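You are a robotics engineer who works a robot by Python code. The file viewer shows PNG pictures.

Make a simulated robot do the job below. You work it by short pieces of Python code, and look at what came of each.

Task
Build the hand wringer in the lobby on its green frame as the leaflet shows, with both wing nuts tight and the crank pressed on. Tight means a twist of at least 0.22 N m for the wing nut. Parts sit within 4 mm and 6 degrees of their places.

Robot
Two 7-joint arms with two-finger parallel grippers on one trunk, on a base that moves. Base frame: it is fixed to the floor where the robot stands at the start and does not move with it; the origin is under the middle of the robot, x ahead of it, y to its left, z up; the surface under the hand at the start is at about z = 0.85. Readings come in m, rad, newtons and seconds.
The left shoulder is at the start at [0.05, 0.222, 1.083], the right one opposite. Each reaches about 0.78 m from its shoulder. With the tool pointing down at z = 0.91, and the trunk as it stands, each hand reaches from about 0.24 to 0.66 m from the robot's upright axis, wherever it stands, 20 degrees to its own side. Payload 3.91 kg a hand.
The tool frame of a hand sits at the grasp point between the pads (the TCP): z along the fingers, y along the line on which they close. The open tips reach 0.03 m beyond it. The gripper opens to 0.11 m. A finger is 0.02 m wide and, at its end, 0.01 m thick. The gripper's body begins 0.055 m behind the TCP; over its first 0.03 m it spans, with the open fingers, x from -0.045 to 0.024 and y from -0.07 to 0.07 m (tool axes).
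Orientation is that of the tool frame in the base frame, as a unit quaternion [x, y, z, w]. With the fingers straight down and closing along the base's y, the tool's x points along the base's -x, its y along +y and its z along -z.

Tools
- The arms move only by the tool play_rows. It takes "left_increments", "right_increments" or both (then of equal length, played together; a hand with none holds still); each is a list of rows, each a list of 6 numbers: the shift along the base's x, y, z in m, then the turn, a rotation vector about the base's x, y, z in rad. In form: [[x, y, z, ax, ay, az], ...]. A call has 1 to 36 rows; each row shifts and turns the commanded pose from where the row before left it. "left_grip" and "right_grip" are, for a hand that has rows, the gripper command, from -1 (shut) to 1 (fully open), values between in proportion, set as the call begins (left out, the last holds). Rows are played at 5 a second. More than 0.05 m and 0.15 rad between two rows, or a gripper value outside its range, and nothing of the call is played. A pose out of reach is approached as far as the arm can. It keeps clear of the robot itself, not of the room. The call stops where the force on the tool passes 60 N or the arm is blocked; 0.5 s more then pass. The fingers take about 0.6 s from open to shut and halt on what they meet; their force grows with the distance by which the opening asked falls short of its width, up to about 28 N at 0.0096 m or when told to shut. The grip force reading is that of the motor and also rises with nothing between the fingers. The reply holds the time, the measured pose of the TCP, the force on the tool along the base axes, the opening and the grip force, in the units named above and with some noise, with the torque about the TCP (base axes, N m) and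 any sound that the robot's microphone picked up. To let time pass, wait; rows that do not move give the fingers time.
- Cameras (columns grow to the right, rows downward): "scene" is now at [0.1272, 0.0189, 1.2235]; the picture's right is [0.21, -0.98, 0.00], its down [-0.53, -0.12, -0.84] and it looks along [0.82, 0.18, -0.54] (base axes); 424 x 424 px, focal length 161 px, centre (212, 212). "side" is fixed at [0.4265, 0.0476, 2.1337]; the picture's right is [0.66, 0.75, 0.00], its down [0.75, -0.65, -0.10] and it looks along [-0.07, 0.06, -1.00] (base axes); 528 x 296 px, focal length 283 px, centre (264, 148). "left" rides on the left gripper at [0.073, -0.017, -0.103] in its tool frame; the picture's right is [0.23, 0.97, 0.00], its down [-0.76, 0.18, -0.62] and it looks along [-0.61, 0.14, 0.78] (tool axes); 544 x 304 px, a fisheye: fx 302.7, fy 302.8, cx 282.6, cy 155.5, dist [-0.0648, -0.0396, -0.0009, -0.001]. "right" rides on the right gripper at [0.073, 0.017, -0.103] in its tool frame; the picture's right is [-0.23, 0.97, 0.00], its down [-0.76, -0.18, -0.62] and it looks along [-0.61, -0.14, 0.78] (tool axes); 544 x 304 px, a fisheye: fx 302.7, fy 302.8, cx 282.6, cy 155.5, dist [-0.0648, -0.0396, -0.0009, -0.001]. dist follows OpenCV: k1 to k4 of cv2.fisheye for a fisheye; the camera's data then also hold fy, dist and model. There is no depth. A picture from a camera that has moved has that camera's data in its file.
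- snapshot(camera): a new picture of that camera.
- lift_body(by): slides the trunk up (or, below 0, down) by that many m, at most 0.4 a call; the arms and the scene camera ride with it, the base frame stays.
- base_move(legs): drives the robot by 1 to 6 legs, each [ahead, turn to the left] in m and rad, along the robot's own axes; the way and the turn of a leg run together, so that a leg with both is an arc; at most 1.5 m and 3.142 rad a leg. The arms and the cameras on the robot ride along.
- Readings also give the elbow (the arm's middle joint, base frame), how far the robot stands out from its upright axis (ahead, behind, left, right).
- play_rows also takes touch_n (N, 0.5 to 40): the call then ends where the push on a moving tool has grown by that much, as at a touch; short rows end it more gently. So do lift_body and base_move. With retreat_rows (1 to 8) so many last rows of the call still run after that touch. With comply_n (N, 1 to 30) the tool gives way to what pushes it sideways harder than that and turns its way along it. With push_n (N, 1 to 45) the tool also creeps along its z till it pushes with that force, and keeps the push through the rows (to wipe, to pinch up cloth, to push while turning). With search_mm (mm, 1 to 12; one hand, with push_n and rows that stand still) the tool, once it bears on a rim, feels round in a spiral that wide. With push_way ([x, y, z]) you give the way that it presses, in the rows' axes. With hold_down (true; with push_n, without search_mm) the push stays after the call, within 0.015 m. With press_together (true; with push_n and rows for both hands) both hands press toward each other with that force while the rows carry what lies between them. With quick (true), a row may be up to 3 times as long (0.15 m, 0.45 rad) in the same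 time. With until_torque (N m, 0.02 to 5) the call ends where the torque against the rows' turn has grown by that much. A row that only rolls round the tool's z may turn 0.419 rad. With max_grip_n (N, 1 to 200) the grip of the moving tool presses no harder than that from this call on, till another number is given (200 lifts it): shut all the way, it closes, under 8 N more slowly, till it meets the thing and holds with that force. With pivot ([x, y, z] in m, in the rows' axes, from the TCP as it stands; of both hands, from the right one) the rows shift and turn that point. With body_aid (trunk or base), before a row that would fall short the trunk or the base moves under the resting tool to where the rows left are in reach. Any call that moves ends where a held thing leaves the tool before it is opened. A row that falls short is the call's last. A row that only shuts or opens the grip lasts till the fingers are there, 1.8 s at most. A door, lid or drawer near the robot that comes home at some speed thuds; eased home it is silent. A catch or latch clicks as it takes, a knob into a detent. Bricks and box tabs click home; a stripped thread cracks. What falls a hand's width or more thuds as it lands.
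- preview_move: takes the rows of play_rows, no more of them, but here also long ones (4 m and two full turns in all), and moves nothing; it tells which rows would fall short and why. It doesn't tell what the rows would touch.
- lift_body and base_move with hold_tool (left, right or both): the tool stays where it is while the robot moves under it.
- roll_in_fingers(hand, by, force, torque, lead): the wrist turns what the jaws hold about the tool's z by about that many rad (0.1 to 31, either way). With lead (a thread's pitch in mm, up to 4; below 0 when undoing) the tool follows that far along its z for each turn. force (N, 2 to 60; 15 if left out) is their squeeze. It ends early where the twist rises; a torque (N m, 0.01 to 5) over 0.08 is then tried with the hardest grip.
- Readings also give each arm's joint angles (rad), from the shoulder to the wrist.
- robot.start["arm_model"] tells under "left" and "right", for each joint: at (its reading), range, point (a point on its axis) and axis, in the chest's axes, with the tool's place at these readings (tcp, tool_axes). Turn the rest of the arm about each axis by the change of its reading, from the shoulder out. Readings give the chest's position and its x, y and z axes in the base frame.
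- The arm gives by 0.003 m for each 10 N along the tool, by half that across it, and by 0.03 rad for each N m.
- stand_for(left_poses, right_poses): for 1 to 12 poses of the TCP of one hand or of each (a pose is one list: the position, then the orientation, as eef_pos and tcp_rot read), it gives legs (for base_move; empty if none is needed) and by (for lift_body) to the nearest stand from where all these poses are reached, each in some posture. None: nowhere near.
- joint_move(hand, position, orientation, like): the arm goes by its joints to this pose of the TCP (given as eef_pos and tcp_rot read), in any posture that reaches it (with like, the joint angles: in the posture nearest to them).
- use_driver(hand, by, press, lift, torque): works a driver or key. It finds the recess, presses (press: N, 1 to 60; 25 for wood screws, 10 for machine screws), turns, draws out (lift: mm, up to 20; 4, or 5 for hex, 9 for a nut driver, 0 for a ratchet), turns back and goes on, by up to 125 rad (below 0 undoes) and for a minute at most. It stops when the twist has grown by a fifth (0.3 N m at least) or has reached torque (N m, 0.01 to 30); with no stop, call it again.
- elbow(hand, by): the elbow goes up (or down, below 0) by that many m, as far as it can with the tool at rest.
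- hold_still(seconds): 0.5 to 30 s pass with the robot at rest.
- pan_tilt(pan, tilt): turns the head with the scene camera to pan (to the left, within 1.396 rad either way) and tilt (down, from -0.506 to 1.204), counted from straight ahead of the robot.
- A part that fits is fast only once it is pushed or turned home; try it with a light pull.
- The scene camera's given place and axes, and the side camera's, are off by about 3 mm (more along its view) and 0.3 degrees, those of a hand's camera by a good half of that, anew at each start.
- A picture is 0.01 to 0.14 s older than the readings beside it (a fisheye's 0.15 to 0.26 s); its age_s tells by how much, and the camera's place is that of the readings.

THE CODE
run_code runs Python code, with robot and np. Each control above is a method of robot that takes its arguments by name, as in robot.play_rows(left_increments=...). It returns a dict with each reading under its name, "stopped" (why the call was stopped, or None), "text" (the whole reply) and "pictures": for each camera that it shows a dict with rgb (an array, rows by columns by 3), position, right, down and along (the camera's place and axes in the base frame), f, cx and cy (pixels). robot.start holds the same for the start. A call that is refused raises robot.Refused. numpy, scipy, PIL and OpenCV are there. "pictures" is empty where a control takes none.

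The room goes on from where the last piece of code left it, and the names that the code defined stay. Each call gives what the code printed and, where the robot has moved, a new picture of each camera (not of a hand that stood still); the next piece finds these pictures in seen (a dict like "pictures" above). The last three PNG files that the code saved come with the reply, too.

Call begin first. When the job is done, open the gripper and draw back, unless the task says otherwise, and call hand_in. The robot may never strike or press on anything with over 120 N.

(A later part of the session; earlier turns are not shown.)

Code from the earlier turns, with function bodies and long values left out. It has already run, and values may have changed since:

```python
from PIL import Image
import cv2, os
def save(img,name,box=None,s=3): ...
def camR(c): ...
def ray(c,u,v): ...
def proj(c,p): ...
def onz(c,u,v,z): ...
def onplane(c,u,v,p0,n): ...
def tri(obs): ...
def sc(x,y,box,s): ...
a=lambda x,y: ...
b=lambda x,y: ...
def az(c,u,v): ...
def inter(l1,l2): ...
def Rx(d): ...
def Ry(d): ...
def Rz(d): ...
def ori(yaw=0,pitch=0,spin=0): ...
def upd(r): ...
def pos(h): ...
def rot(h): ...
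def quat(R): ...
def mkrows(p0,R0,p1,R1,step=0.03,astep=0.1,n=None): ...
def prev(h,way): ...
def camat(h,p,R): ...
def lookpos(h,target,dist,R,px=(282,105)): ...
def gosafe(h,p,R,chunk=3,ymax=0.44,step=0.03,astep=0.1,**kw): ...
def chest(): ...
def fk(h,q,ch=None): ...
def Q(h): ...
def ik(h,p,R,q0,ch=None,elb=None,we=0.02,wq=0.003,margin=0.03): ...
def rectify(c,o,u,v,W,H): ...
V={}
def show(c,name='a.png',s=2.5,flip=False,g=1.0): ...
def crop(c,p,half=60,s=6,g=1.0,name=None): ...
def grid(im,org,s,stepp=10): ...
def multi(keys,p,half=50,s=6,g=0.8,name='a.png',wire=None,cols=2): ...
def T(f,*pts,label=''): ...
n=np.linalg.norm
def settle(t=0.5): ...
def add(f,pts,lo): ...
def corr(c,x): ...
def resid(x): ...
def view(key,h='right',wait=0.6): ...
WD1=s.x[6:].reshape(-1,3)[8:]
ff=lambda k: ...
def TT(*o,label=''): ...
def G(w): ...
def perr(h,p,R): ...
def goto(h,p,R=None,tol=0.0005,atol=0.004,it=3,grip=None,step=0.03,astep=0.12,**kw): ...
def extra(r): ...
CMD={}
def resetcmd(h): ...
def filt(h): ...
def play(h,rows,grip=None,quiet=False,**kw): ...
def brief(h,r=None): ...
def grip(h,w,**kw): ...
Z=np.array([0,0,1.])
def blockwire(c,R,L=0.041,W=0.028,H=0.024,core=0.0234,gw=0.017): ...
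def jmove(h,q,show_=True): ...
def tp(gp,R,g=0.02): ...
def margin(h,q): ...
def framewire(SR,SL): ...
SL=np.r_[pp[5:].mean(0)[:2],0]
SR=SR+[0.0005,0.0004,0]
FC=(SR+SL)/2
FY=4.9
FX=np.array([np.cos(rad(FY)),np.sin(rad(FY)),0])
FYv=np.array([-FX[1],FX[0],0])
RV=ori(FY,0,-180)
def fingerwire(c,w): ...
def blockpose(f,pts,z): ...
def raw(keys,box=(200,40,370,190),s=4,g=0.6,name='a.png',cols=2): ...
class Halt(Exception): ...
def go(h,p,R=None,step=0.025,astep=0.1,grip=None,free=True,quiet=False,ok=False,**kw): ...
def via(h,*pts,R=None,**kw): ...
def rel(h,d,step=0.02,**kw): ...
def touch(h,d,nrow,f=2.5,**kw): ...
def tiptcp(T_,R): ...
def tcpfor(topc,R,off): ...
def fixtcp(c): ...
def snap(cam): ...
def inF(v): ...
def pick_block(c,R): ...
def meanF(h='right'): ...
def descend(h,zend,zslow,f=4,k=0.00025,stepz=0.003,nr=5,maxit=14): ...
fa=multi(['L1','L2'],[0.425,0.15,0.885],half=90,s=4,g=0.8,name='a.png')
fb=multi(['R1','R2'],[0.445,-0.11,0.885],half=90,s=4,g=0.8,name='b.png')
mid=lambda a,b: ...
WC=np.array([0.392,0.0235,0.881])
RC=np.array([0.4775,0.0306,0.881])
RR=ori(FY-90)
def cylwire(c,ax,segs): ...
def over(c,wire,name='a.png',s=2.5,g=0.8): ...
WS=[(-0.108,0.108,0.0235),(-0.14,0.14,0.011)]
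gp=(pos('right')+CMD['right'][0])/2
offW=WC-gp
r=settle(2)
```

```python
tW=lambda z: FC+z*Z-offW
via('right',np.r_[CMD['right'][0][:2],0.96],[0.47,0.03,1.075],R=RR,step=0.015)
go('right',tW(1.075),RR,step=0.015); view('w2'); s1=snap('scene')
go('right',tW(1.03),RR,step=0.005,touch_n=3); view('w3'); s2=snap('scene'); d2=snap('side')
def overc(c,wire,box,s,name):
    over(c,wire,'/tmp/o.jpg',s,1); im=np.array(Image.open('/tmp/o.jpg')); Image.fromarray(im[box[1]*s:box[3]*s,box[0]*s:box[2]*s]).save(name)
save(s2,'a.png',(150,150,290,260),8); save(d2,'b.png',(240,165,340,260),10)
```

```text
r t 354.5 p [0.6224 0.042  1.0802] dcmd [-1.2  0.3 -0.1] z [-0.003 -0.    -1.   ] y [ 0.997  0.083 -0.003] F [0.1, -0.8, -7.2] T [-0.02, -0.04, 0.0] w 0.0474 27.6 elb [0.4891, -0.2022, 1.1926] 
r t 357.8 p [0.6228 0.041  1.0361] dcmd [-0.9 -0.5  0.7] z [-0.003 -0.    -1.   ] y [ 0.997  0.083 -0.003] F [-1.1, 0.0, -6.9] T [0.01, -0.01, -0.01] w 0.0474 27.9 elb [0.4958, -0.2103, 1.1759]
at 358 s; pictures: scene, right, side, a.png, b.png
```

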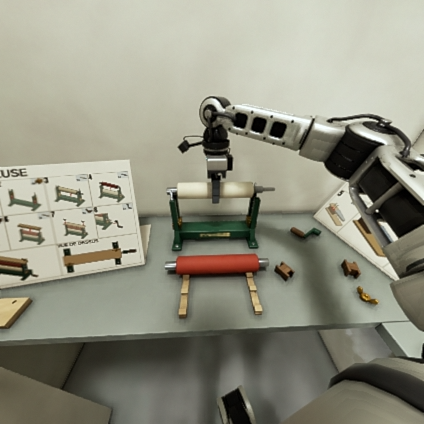

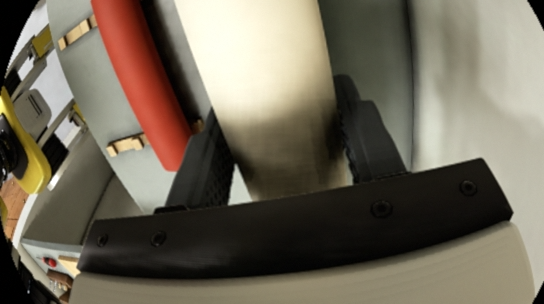

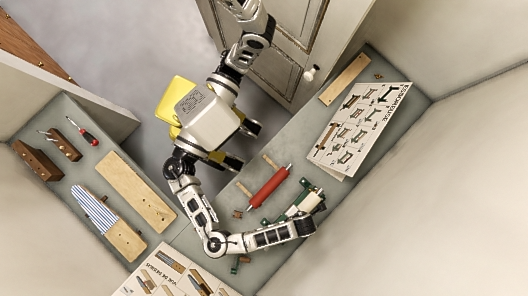

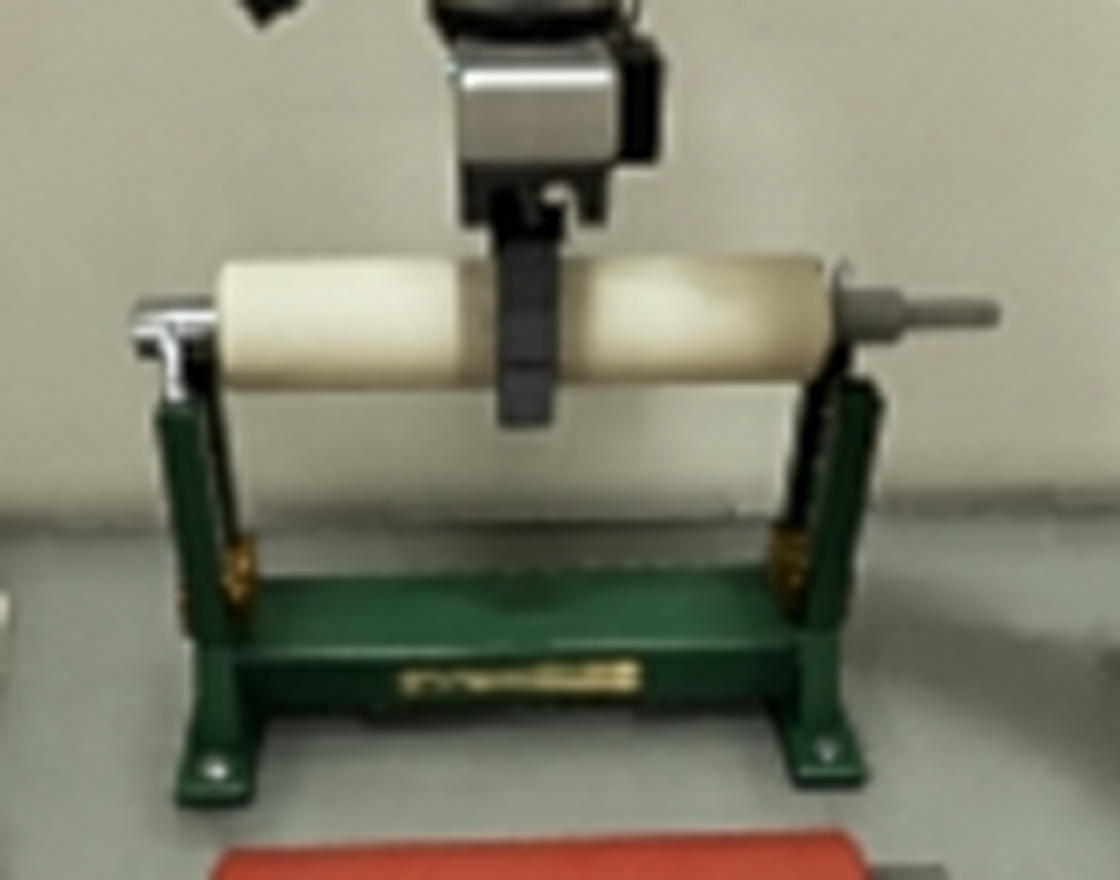

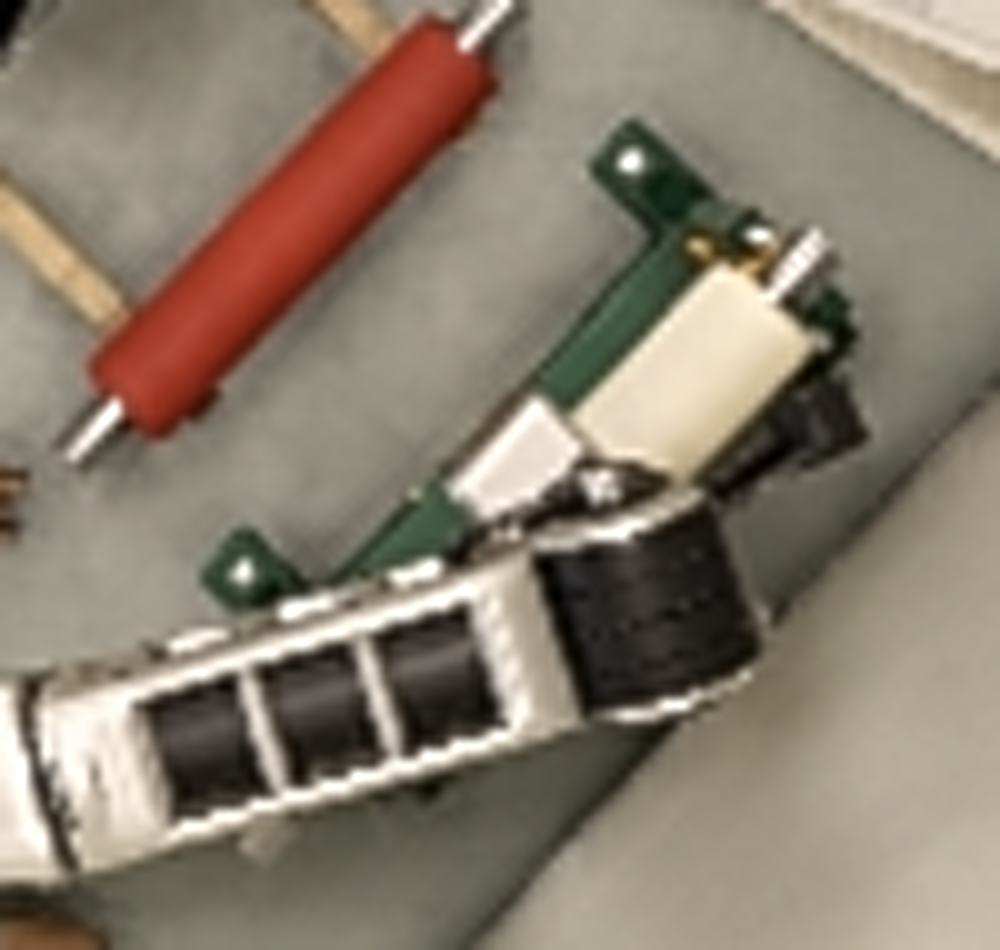

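```python
print(descend('right',0.925,0.95,f=4,maxit=12))
view('w4'); s2=snap('scene'); save(s2,'a.png',(150,160,290,270),8)
```

```text
r t 360.8 p [0.6234 0.0411 1.0218] dcmd [-0.3 -0.4  1.3] z [-0.003 -0.    -1.   ] y [ 0.997  0.083 -0.003] F [0.2, 0.6, -7.2] T [0.03, 0.0, 0.02] w 0.0474 28.1 elb [0.494, -0.2158, 1.1676] 
r t 363.3 p [0.6242 0.0421 1.005 ] dcmd [ 0.5  0.6 -0.5] z [-0.003 -0.    -1.   ] y [ 0.997  0.083 -0.003] F [0.4, -0.5, -7.0] T [0.03, 0.0, 0.02] w 0.0474 27.8 elb [0.4961, -0.2141, 1.1621] 
r t 365.8 p [0.6223 0.0429 0.9901] dcmd [-1.4  1.4 -0.4] z [-0.003 -0.    -1.   ] y [ 0.997  0.083 -0.003] F [-0.1, 1.0, -6.9] T [0.02, 0.01, 0.02] w 0.0474 28.1 elb [0.497, -0.2174, 1.155] 
r t 368.2 p [0.6234 0.0428 0.9766] dcmd [-0.3  1.3  1.1] z [-0.003 -0.    -1.   ] y [ 0.997  0.083 -0.003] F [-1.7, -1.0, -8.4] T [0.01, 0.02, 0.0] w 0.0474 27.6 elb [0.4986, -0.2144, 1.1509] 
r t 370.7 p [0.6244 0.0429 0.9605] dcmd [0.7 1.4 0. ] z [-0.004  0.001 -1.   ] y [ 0.997  0.083 -0.004] F [-0.5, 0.2, -6.4] T [0.04, 0.05, 0.02] w 0.0474 27.8 elb [0.4991, -0.2164, 1.1419] 
r t 373.9 p [0.6237 0.0433 0.9491] dcmd [ 0.4  1.6 -0.9] z [-0.003 -0.    -1.   ] y [ 0.997  0.083 -0.003] F [0.1, 0.0, -6.8] T [-0.01, 0.0, 0.01] w 0.0474 27.9 elb [0.4984, -0.2166, 1.1368] 
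r t 376.7 p [0.6242 0.0416 0.9394] dcmd [ 0.9 -0.1 -0.1] z [-0.003 -0.    -1.   ] y [ 0.997  0.083 -0.003] F [-0.2, 0.6, -7.2] T [0.01, -0.01, 0.05] w 0.0474 27.8 elb [0.4986, -0.2181, 1.1312] 
  >> stopped in row 5 (right hand): the force on the tool changed by as much as was asked; the commanded pose now lies on the row's line, as far along as the tool got
r t 379.3 p [0.6231 0.0427 0.9359] dcmd [0. 0. 0.] z [-0.003 -0.    -1.   ] y [ 0.997  0.083 -0.003] F [1.8, -0.2, -6.1] T [0.03, 0.01, 0.05] w 0.0474 27.9 elb [0.5021, -0.2197, 1.128] 
True
at 380 s; pictures: scene, right, side, a.png
```

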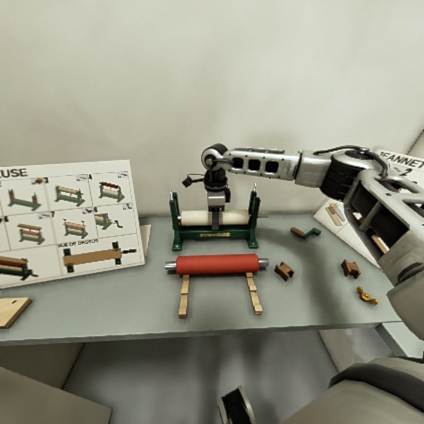

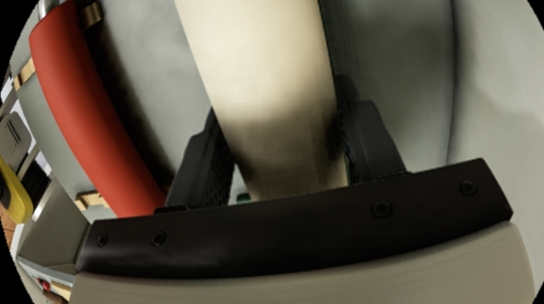

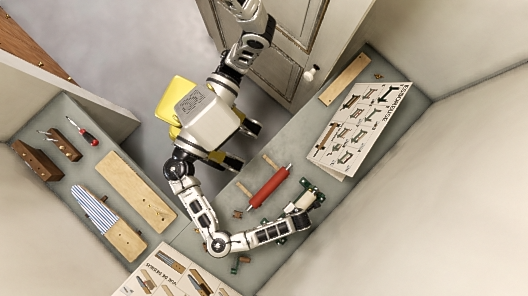

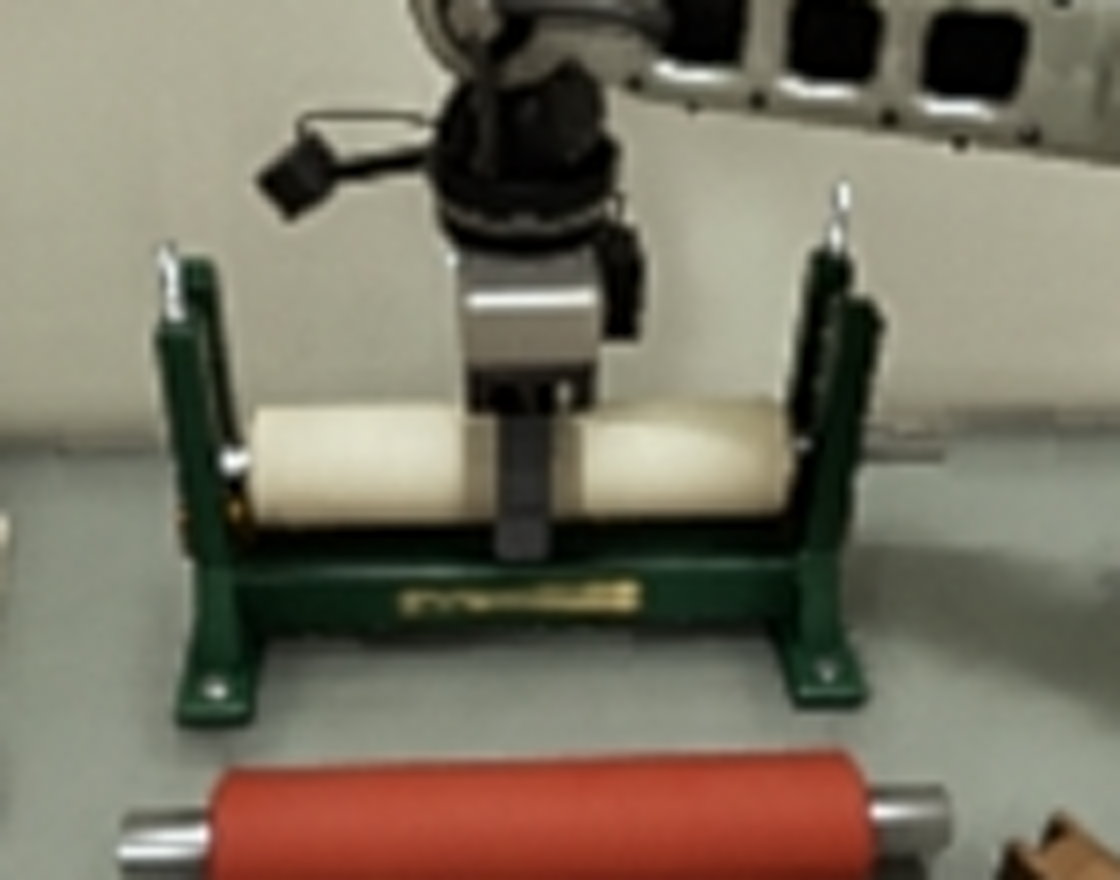

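```python
play('right',[[0,0,-0.001,0,0,0]]*2); settle(); brief('right')
grip('right',0.068); resetcmd('right')
rel('right',[0,0,0.07],step=0.015); view('w5')
via('right',np.r_[RC[:2],1.0],R=RR)
go('right',np.r_[RC[:2],0.94],RR); go('right',np.r_[RC[:2],0.886],RR,step=0.01,touch_n=4)
grip('right',0); gp=(pos('right')+CMD['right'][0])/2; offW=RC-gp; print(inF(offW))
rel('right',[0,0,0.012],step=0.004); r=settle(2); brief('right')
save(snap('scene'),'a.png',(140,170,300,320),7)
```

```text
r t 380.3 p [0.623  0.0427 0.9359] dcmd [-0.1  0.   2. ] z [ 0.  0. -1.] y [0.997 0.083 0.   ] F [2.8, -1.2, -0.3] T [-0.1, 0.03, 0.0] w 0.0474 28.0 elb [0.5021, -0.2197, 1.128] 
r t 380.8 p [0.623  0.0427 0.9359] dcmd [-0.1  0.   2. ] z [-0.003 -0.    -1.   ] y [ 0.997  0.083 -0.003] F [1.6, -0.9, -1.6] T [-0.01, -0.03, 0.04] w 0.0474 27.5 elb [0.5021, -0.2197, 1.128] 
  >> left_mean force: [0.11, -0.12, -0.17] | right_mean force: [0.0, -0.11, -0.57]
r t 383.3 p [0.623  0.0428 0.9358] dcmd [-0.1  0.1  1.9] z [-0.003 -0.    -1.   ] y [ 0.997  0.083 -0.003] F [0.1, 0.6, 0.0] T [-0.03, 0.01, 0.0] w 0.0676 0.0 elb [0.4982, -0.2193, 1.1307] 
r t 385.2 p [0.6235 0.0427 1.003 ] dcmd [ 0.2 -0.  -1.4] z [-0.006 -0.    -1.   ] y [ 0.997  0.083 -0.006] F [0.4, -0.2, -0.7] T [0.01, 0.01, -0.01] w 0.0676 0.0 elb [0.4952, -0.2107, 1.1553] 
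r t 388.9 p [0.4741 0.0307 0.9397] dcmd [-2.3  0.1 -0.2] z [ 0.003  0.    -1.   ] y [0.996 0.092 0.003] F [0.1, 0.2, -1.0] T [0.03, -0.01, 0.02] w 0.0676 0.1 elb [0.4871, -0.2586, 1.1343] 
r t 391.9 p [0.478  0.0302 0.8855] dcmd [ 0.4 -0.3 -0.4] z [ 0.003  0.    -1.   ] y [0.996 0.092 0.003] F [0.2, -0.3, 0.0] T [-0.01, -0.02, 0.0] w 0.0676 0.0 elb [0.4908, -0.2555, 1.1121] 
  >> left_mean force: [0.1, -0.03, 0.09] | right_mean force: [-1.04, -0.08, -0.15]
r t 393.2 p [0.478  0.0301 0.8856] dcmd [ 0.4 -0.4 -0.3] z [ 0.  0. -1.] y [0.996 0.089 0.   ] F [-2.3, 0.0, -0.4] T [0.02, 0.0, -0.02] w 0.0476 28.3 elb [0.4923, -0.2555, 1.1133] 
[-0.3  0.3 -4.7]
r t 394.9 p [0.478  0.0294 0.8992] dcmd [ 0.3 -0.9  1.1] z [ 0.  0. -1.] y [0.996 0.089 0.   ] F [0.3, -0.5, -6.2] T [-0.02, -0.02, 0.01] w 0.0476 27.9 elb [0.4893, -0.2587, 1.1192] 
r t 396.9 p [0.478  0.0294 0.8992] dcmd [ 0.3 -0.9  1.1] z [ 0.  0. -1.] y [0.996 0.089 0.   ] F [-0.3, 0.5, -6.7] T [0.02, 0.05, 0.0] w 0.0476 28.2 elb [0.4893, -0.2587, 1.1192]
at 397 s; pictures: scene, right, side, a.png
```

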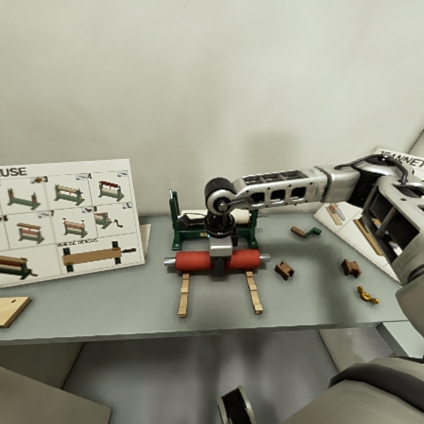

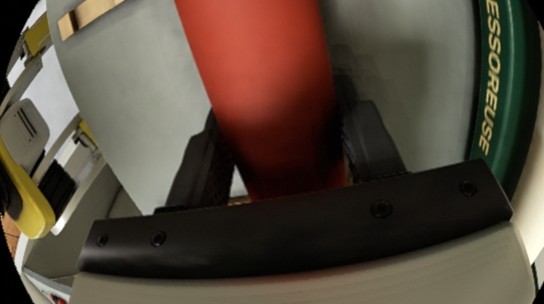

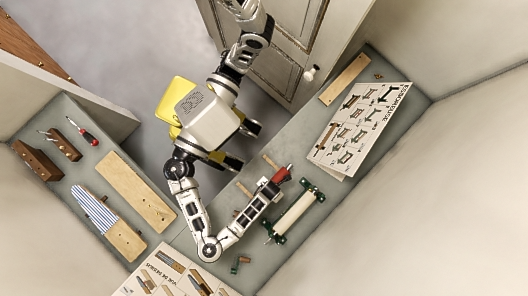

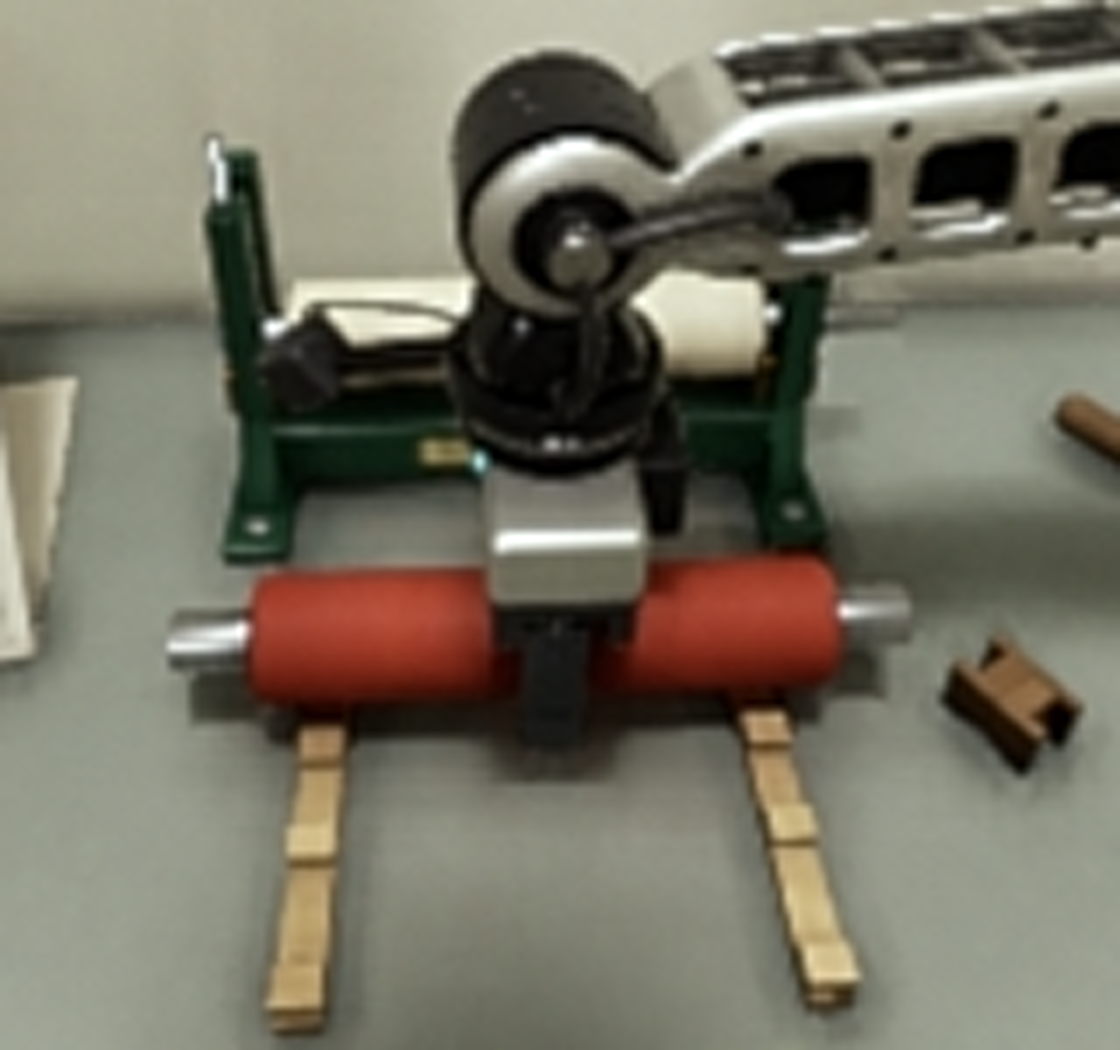

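```python
via('right',np.r_[CMD['right'][0][:2],1.078],R=RR,step=0.015)
go('right',tW(1.075),RR,step=0.015)
go('right',tW(1.03),RR,step=0.005,touch_n=3); s2=snap('scene'); save(s2,'a.png',(150,150,290,260),7)
print(descend('right',0.972,0.995,f=4,maxit=10))
s2=snap('scene'); save(s2,'b.png',(150,160,290,270),7)
```

```text
r t 402.5 p [0.625  0.0409 1.0792] dcmd [-0.1 -0.9 -0.4] z [ 0.001  0.001 -1.   ] y [0.996 0.089 0.001] F [0.3, -0.5, -6.8] T [-0.05, 0.04, 0.02] w 0.0476 27.9 elb [0.491, -0.2016, 1.1908] 
r t 405.8 p [0.6255 0.0411 1.0347] dcmd [ 0.3 -0.7 -0. ] z [ 0.001  0.001 -1.   ] y [0.996 0.089 0.001] F [-1.0, 0.6, -6.4] T [0.03, 0.0, -0.01] w 0.0476 28.0 elb [0.4929, -0.2096, 1.1701] 
r t 408.2 p [0.6261 0.0418 1.0205] dcmd [ 0.9 -0.   0.8] z [ 0.001  0.001 -1.   ] y [0.996 0.089 0.001] F [0.1, 0.0, -5.8] T [0.0, -0.01, -0.01] w 0.0476 28.2 elb [0.4977, -0.2096, 1.1627] 
  >> stopped in row 4 (right hand): the force on the tool changed by as much as was asked; the commanded pose now lies on the row's line, as far along as the tool got
r t 410.5 p [0.6258 0.0421 1.0139] dcmd [0. 0. 0.] z [-0.004 -0.002 -1.   ] y [ 0.996  0.089 -0.004] F [-5.7, -0.4, -7.3] T [-0.04, 0.0, -0.06] w 0.0476 28.0 elb [0.4954, -0.2105, 1.1607] 
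   rub
  >> stopped in row 3 (right hand): the force on the tool changed by as much as was asked; the commanded pose now lies on the row's line, as far along as the tool got
r t 413.2 p [0.6238 0.0428 1.013 ] dcmd [0.  0.  0.1] z [ 0.  0. -1.] y [0.996 0.089 0.   ] F [-1.5, 0.3, -8.7] T [0.01, 0.0, -0.06] w 0.0476 28.3 elb [0.4993, -0.2125, 1.1586] 
   rub
r t 416.1 p [0.6248 0.042  0.9996] dcmd [ 1.5 -0.7  1.7] z [ 0.  0. -1.] y [0.996 0.089 0.   ] F [-1.7, 0.4, -7.5] T [0.02, 0.01, 0.01] w 0.0476 28.2 elb [0.4939, -0.2146, 1.1529] 
r t 418.8 p [0.6237 0.0415 0.9891] dcmd [ 0.4 -1.2  1.7] z [ 0.  0. -1.] y [0.996 0.089 0.   ] F [-0.7, -0.5, -6.3] T [0.02, 0.01, 0.02] w 0.0476 28.0 elb [0.4953, -0.2185, 1.1473] 
  >> stopped in row 6 (right hand): the force on the tool changed by as much as was asked; the commanded pose now lies on the row's line, as far along as the tool got
r t 421.6 p [0.6222 0.0426 0.9829] dcmd [0. 0. 0.] z [-0.001  0.001 -1.   ] y [ 0.996  0.092 -0.001] F [-0.6, -0.1, -5.6] T [0.06, 0.0, 0.03] w 0.0476 27.9 elb [0.4988, -0.2181, 1.1426] 
True
at 422 s; pictures: scene, right, side, a.png, b.png
```

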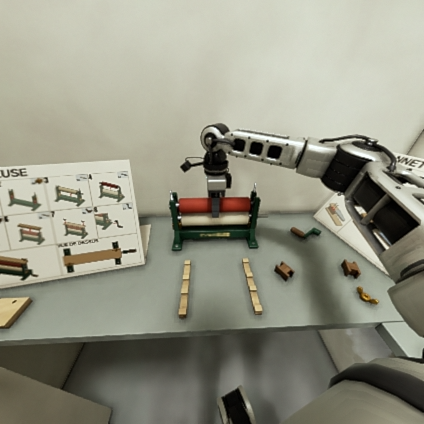

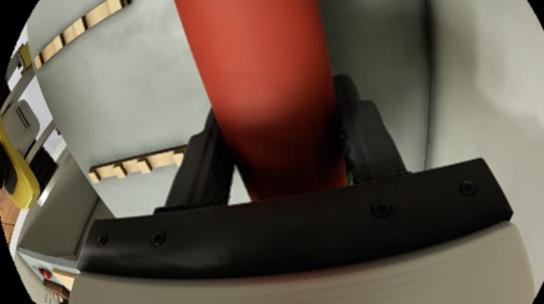

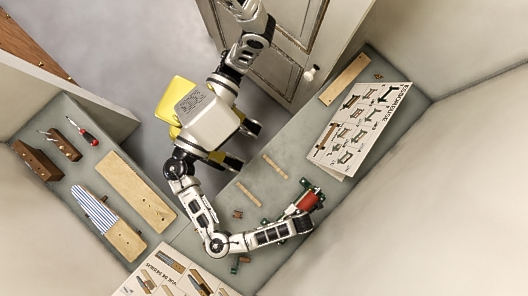

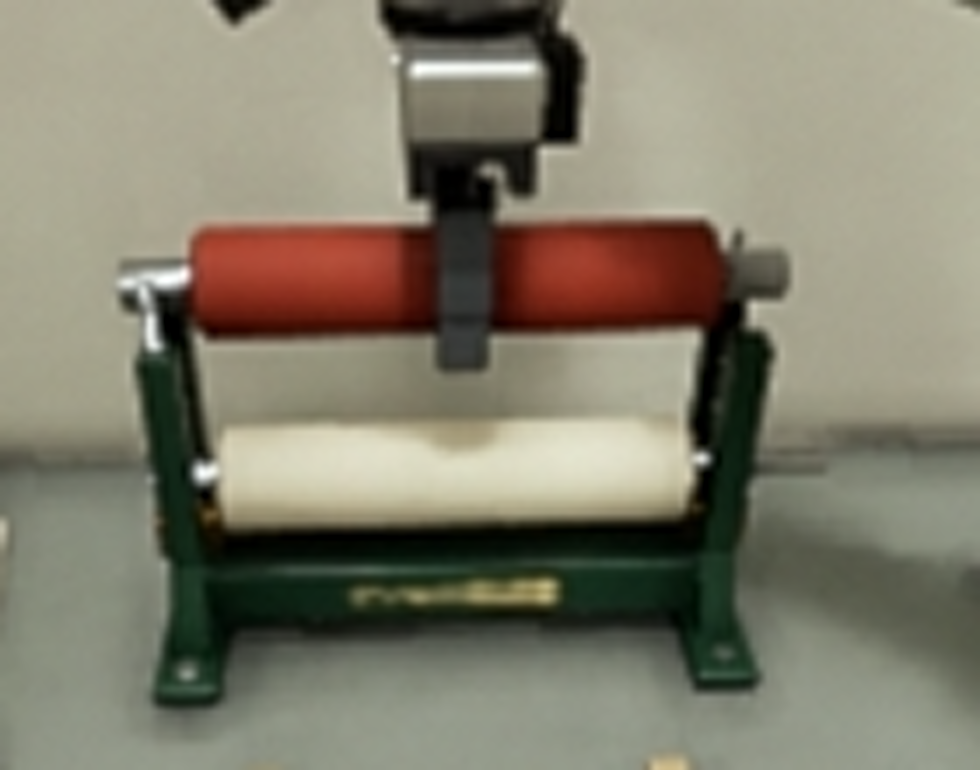

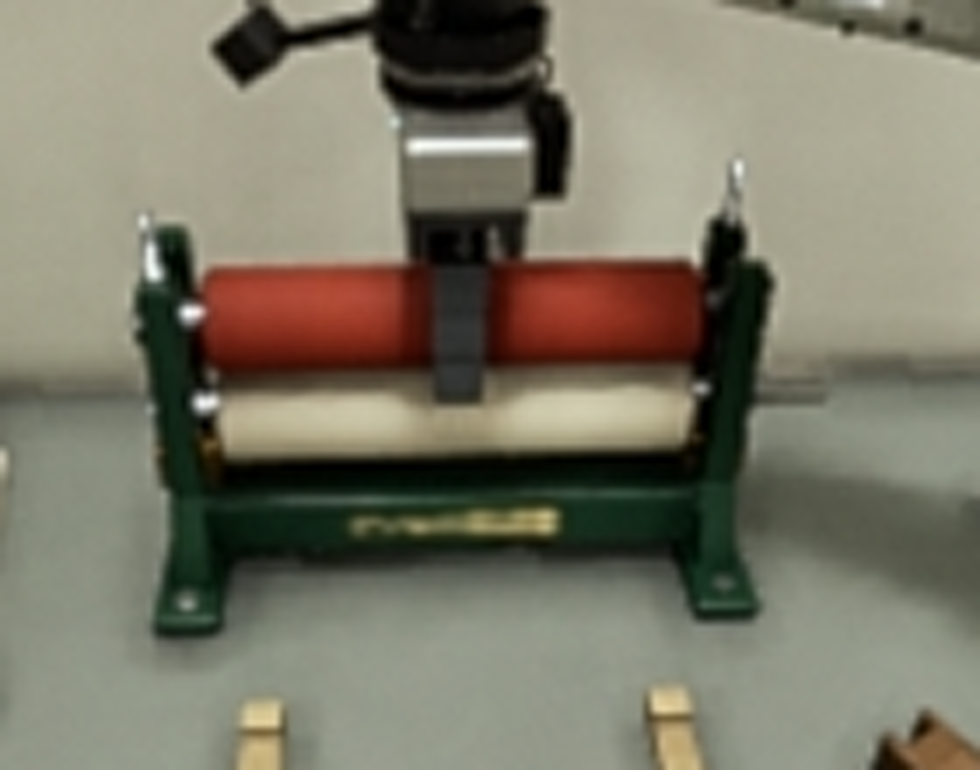

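```python
play('right',[[0,0,-0.001,0,0,0]]*2); settle(); brief('right')
grip('right',0.068); resetcmd('right')
rel('right',[0,0,0.11],step=0.015)
go('right',[0.60,0.04,1.10],ori(FY,25,-180),astep=0.14,free=False,quiet=True,grip=G(0.1))
go('right',SL-0.012*FYv+0.0*FX+1.09*Z,ori(FY,30,-180)); view('cL')
go('right',SR+0.028*FYv+0.0*FX+1.09*Z,ori(FY,30,-180)); view('cR')
RW=lambda z: cylwire(FC+z*Z,FYv,WS)
multi(['cL'],SL+0.99*Z,half=80,s=5,g=0.7,cols=1,name='a.png',wire=framewire(SR,SL)+RW(0.978))
multi(['cR'],SR+0.99*Z,half=80,s=5,g=0.7,cols=1,name='b.png',wire=framewire(SR,SL)+RW(0.978))
```

```text
r t 422.3 p [0.622  0.0426 0.9829] dcmd [-0.2  0.   2. ] z [-0.     0.003 -1.   ] y [0.996 0.092 0.   ] F [1.4, -0.5, -0.8] T [0.02, 0.02, 0.02] w 0.0476 27.9 elb [0.4988, -0.2181, 1.1426] 
r t 422.8 p [0.622  0.0426 0.9829] dcmd [-0.2  0.   2. ] z [-0.     0.003 -1.   ] y [0.996 0.092 0.   ] F [-0.4, -1.1, -1.3] T [0.05, -0.04, 0.07] w 0.0476 27.3 elb [0.4988, -0.2181, 1.1426] 
  >> left_mean force: [0.23, 0.13, 0.13] | right_mean force: [-0.11, -0.14, -0.86]
r t 425.3 p [0.6221 0.0426 0.9828] dcmd [-0.1  0.   1.9] z [-0.001  0.001 -1.   ] y [ 0.996  0.092 -0.001] F [-0.4, -0.4, -0.2] T [-0.01, -0.02, -0.01] w 0.0678 0.0 elb [0.4975, -0.2156, 1.1455] 
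r t 427.9 p [0.6233 0.043  1.0891] dcmd [ 0.6  0.2 -1.8] z [-0.001  0.001 -1.   ] y [ 0.996  0.092 -0.001] F [0.6, -1.3, -0.5] T [-0.01, -0.01, 0.0] w 0.0678 0.1 elb [0.4867, -0.1988, 1.1997] 
r t 432.5 p [0.6162 0.1557 1.0913] dcmd [0.7 0.6 0.9] z [ 0.495  0.037 -0.868] y [ 0.08  -0.997  0.003] F [-0.1, 0.3, -0.3] T [-0.02, -0.03, 0.0] w 0.0997 0.1 elb [0.4753, -0.1361, 1.2305] 
r t 435.8 p [ 0.6351 -0.0552  1.091 ] dcmd [ 1.5 -0.7  0.8] z [ 0.496  0.039 -0.868] y [ 0.08  -0.997  0.001] F [0.4, -0.6, 0.7] T [-0.01, 0.0, -0.03] w 0.0997 0.0 elb [0.4428, -0.3272, 1.1924]
at 436 s; pictures: scene, right, side, a.png, b.png
```

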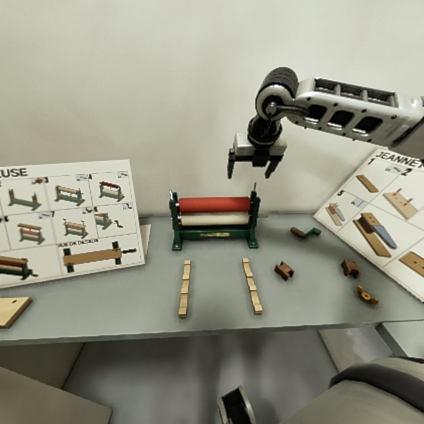

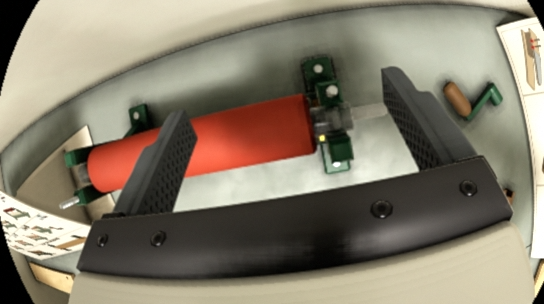

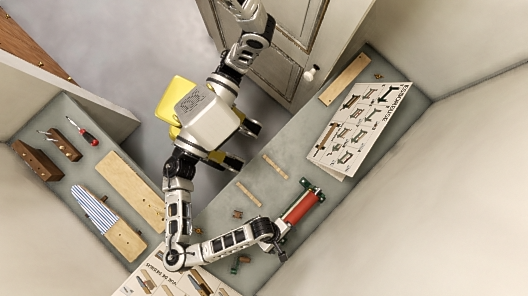

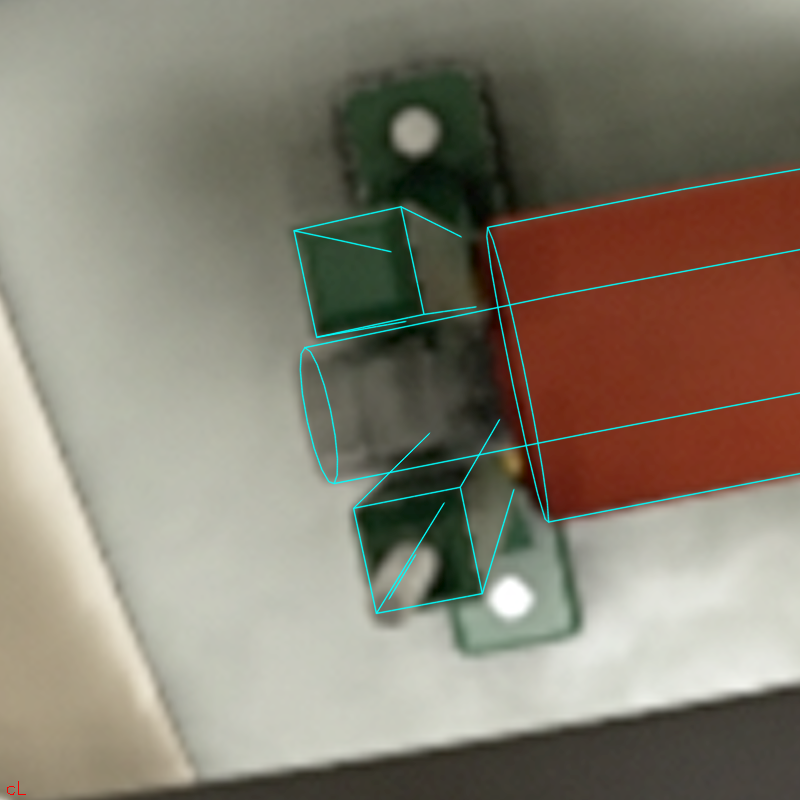

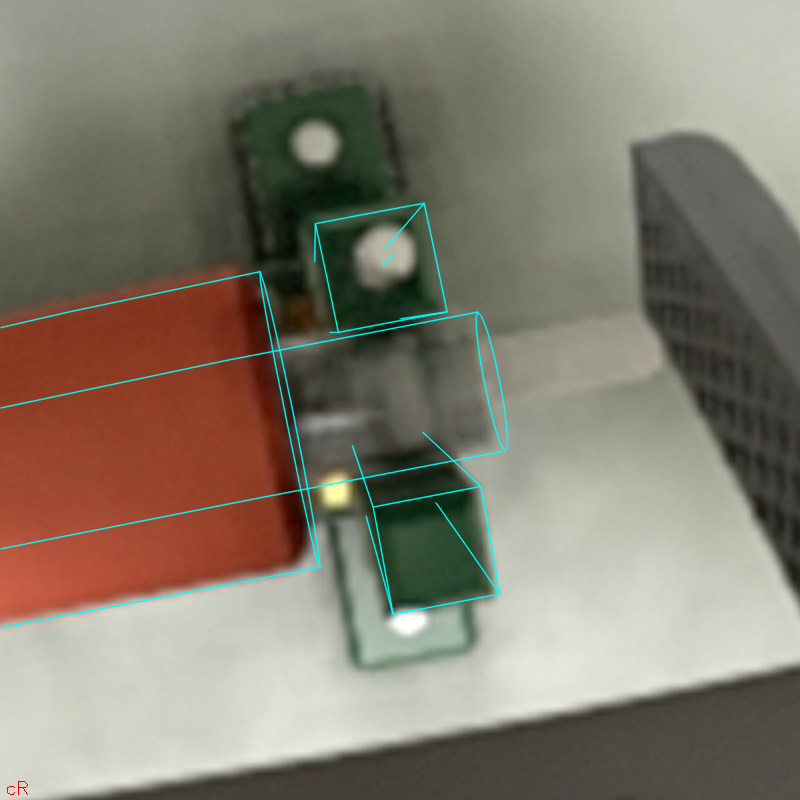

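```python
w1=WD1[:4].mean(0); d=WD1[1]+WD1[2]-WD1[0]-WD1[3]; yw1=np.degrees(np.arctan2(d[1],d[0])); print(w1,yw1)
Rb=ori(yw1-180)
go('right',[0.52,-0.15,1.08],ori(15-180),free=False,quiet=True,grip=G(0.05))
go('right',np.r_[w1[:2],0.97],Rb,free=False,quiet=True); go('right',np.r_[w1[:2],0.915],Rb); view('g4')
multi(['g4'],w1,half=90,s=4,g=0.7,cols=1,name='a.png',wire=blockwire(w1,Rz(yw1),L=0.04,W=0.027,H=0.023))
```

```text
[ 0.4761 -0.1532  0.8727] 33.7536218469255
r t 441.1 p [ 0.4755 -0.1538  0.9156] dcmd [-0.5 -0.4  0.5] z [ 0.004 -0.001 -1.   ] y [ 0.553 -0.833  0.003] F [-0.1, 0.0, 0.0] T [0.03, 0.0, 0.0] w 0.0501 0.1 elb [0.3651, -0.4206, 1.1117]
at 442 s; pictures: scene, right, side, a.png
```

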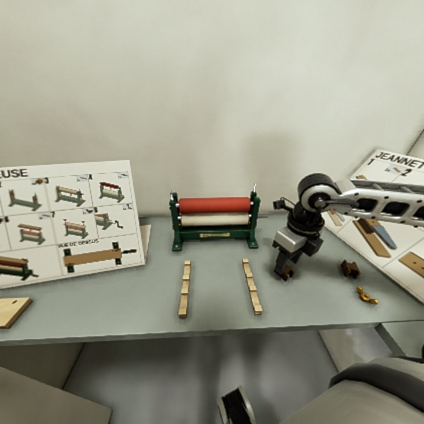

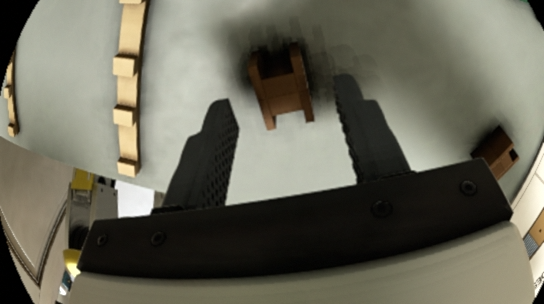

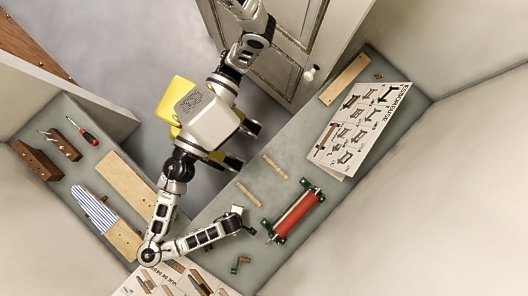

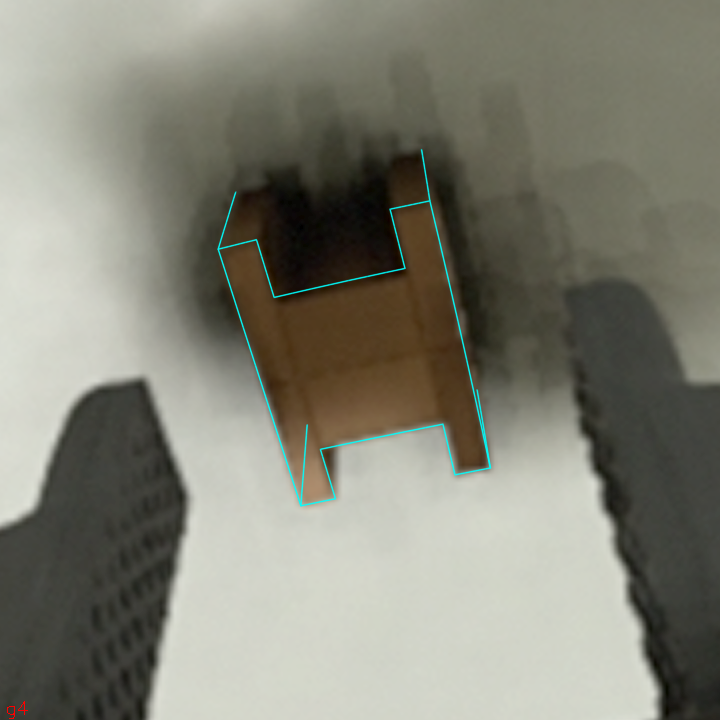

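```python
go('right',np.r_[w1[:2],0.883],Rb,step=0.008,touch_n=3)
grip('right',0); view('m0'); zg=(pos('right')[2]+CMD['right'][0][2])/2
rel('right',[0,0,0.01]); go('right',CMD['right'][0],RV); view('m1')
via('right',[0.50,-0.14,1.085],R=RV,step=0.02)
go('right',SR+1.085*Z,RV,step=0.02); view('m2')
c=V['m0']
fa=multi(['m0'],c['tcp']+c['R']@[0,0,0.015],half=65,s=7,g=0.5,cols=1,name='a.png')
raw(['m1','m2'],name='b.png',g=0.5)
```

```text
r t 444.0 p [ 0.4763 -0.1552  0.883 ] dcmd [ 0.2 -1.6  0. ] z [ 0.004 -0.001 -1.   ] y [ 0.553 -0.833  0.003] F [0.0, 0.0, -0.4] T [0.0, 0.02, 0.01] w 0.0501 0.1 elb [0.3697, -0.4204, 1.1098] 
  >> left_mean force: [0.03, -0.06, 0.39] | right_mean force: [-0.14, -0.19, -0.09]
r t 445.2 p [ 0.4763 -0.1552  0.8829] dcmd [ 0.2 -1.6 -0.1] z [ 0.004 -0.001 -1.   ] y [ 0.553 -0.833  0.003] F [0.6, -0.1, 0.4] T [-0.02, 0.01, -0.03] w 0.0269 27.6 elb [0.3697, -0.4204, 1.1098] 
r t 447.0 p [ 0.477  -0.1545  0.8935] dcmd [ 0.7 -0.7  0.4] z [ 0.004 -0.001 -1.   ] y [ 0.553 -0.833  0.003] F [0.4, -0.3, 0.0] T [0.05, 0.01, -0.06] w 0.0269 28.4 elb [0.3689, -0.422, 1.1084] 
r t 449.0 p [ 0.4771 -0.1532  0.8916] dcmd [ 0.6  0.5 -1.2] z [ 0.004 -0.002 -1.   ] y [ 0.086 -0.996  0.002] F [-0.3, -0.7, -0.9] T [0.0, 0.02, -0.01] w 0.0269 27.5 elb [0.3684, -0.4201, 1.1078] 
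r t 454.7 p [ 0.6356 -0.0803  1.0845] dcmd [ 0.1  1.5 -0.4] z [ 0.004 -0.002 -1.   ] y [ 0.086 -0.996  0.002] F [0.0, -0.5, 0.2] T [0.0, 0.0, -0.02] w 0.0269 27.8 elb [0.4656, -0.2942, 1.1846]
at 455 s; pictures: scene, right, side, a.png, b.png
```

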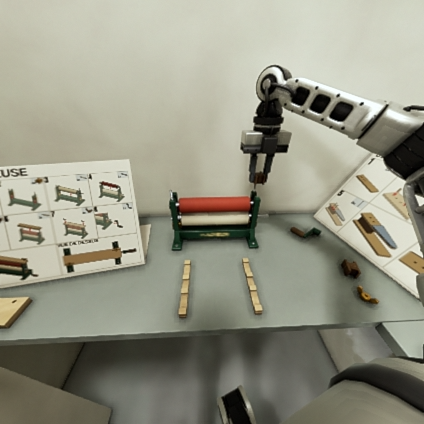

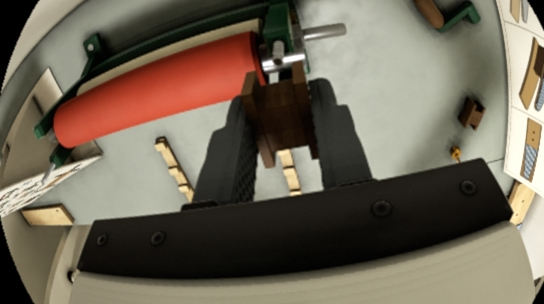

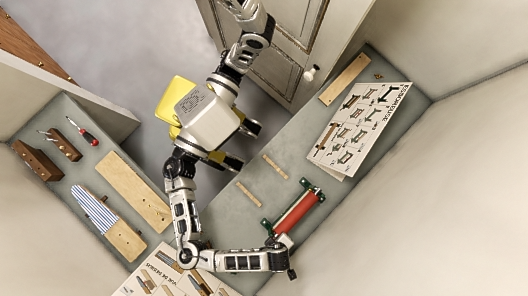

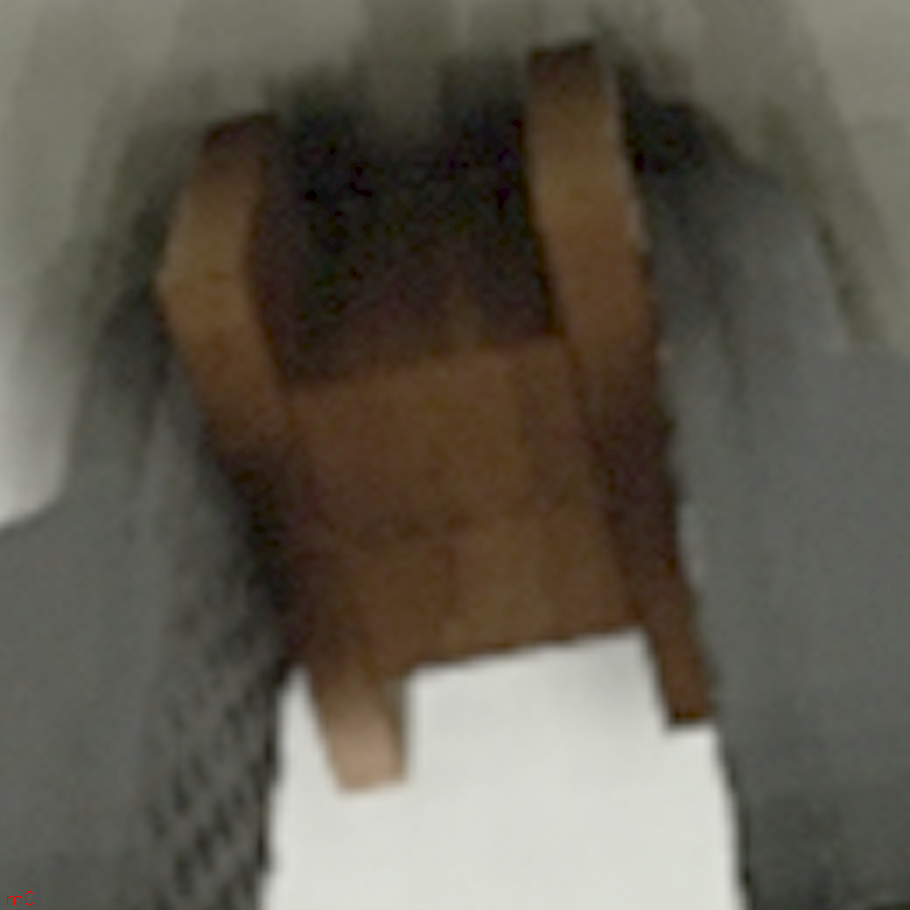

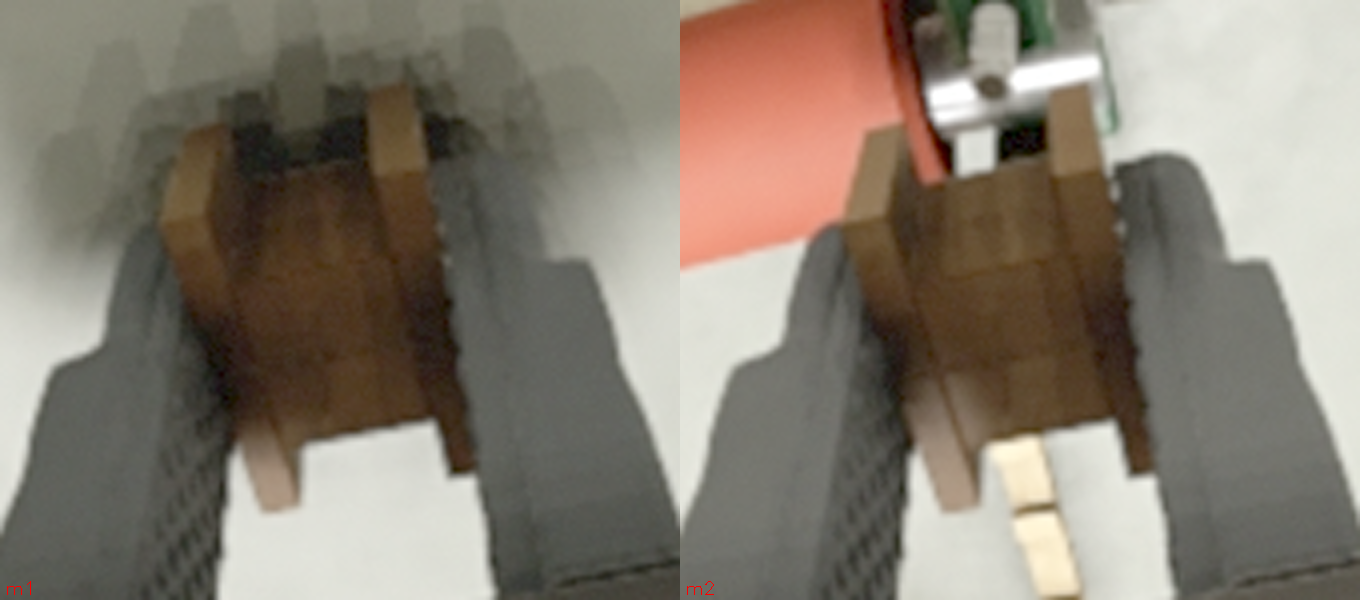

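```python
bp,yy=blockpose(fa,[(157,288),(634,190),(717,722),(340,795)],0.8735)
c=V['m0']; offw=c['R'].T@(bp-c['tcp']); Roffw=c['R'].T@Rz(yy); print(offw,yy)
go('right',tcpfor(SR+1.044*Z,RV,offw),RV,step=0.008,touch_n=3); view('m3'); c=V['m3']
bw=lambda c: blockwire(c['tcp']+c['R']@offw,c['R']@Roffw,L=0.04,W=0.027,H=0.0235)
fa=multi(['m3'],c['tcp']+c['R']@[0.01,0,0.025],half=75,s=6,g=0.6,cols=1,name='a.png',wire=framewire(SR,SL)[5:11]+bw(c))
fb=multi(['m3'],c['tcp']+c['R']@[0.01,0,0.025],half=75,s=6,g=0.6,cols=1,name='b.png')
```

```text
c [ 0.477  -0.1541  0.8735] L,W 0.0393768008696158 0.026975610318508036 yaw 32.41887772862576 33.60266142575657
[0.0001 0.0006 0.008 ] 32.81347229433603
r t 457.5 p [ 0.634  -0.0823  1.0528] dcmd [-1.1 -0.6  0.7] z [ 0.002 -0.002 -1.   ] y [ 0.086 -0.996  0.002] F [0.1, -0.3, 0.1] T [-0.02, 0.03, 0.01] w 0.0269 28.3 elb [0.4652, -0.3039, 1.1706]
at 458 s; pictures: scene, right, side, a.png, b.png
```

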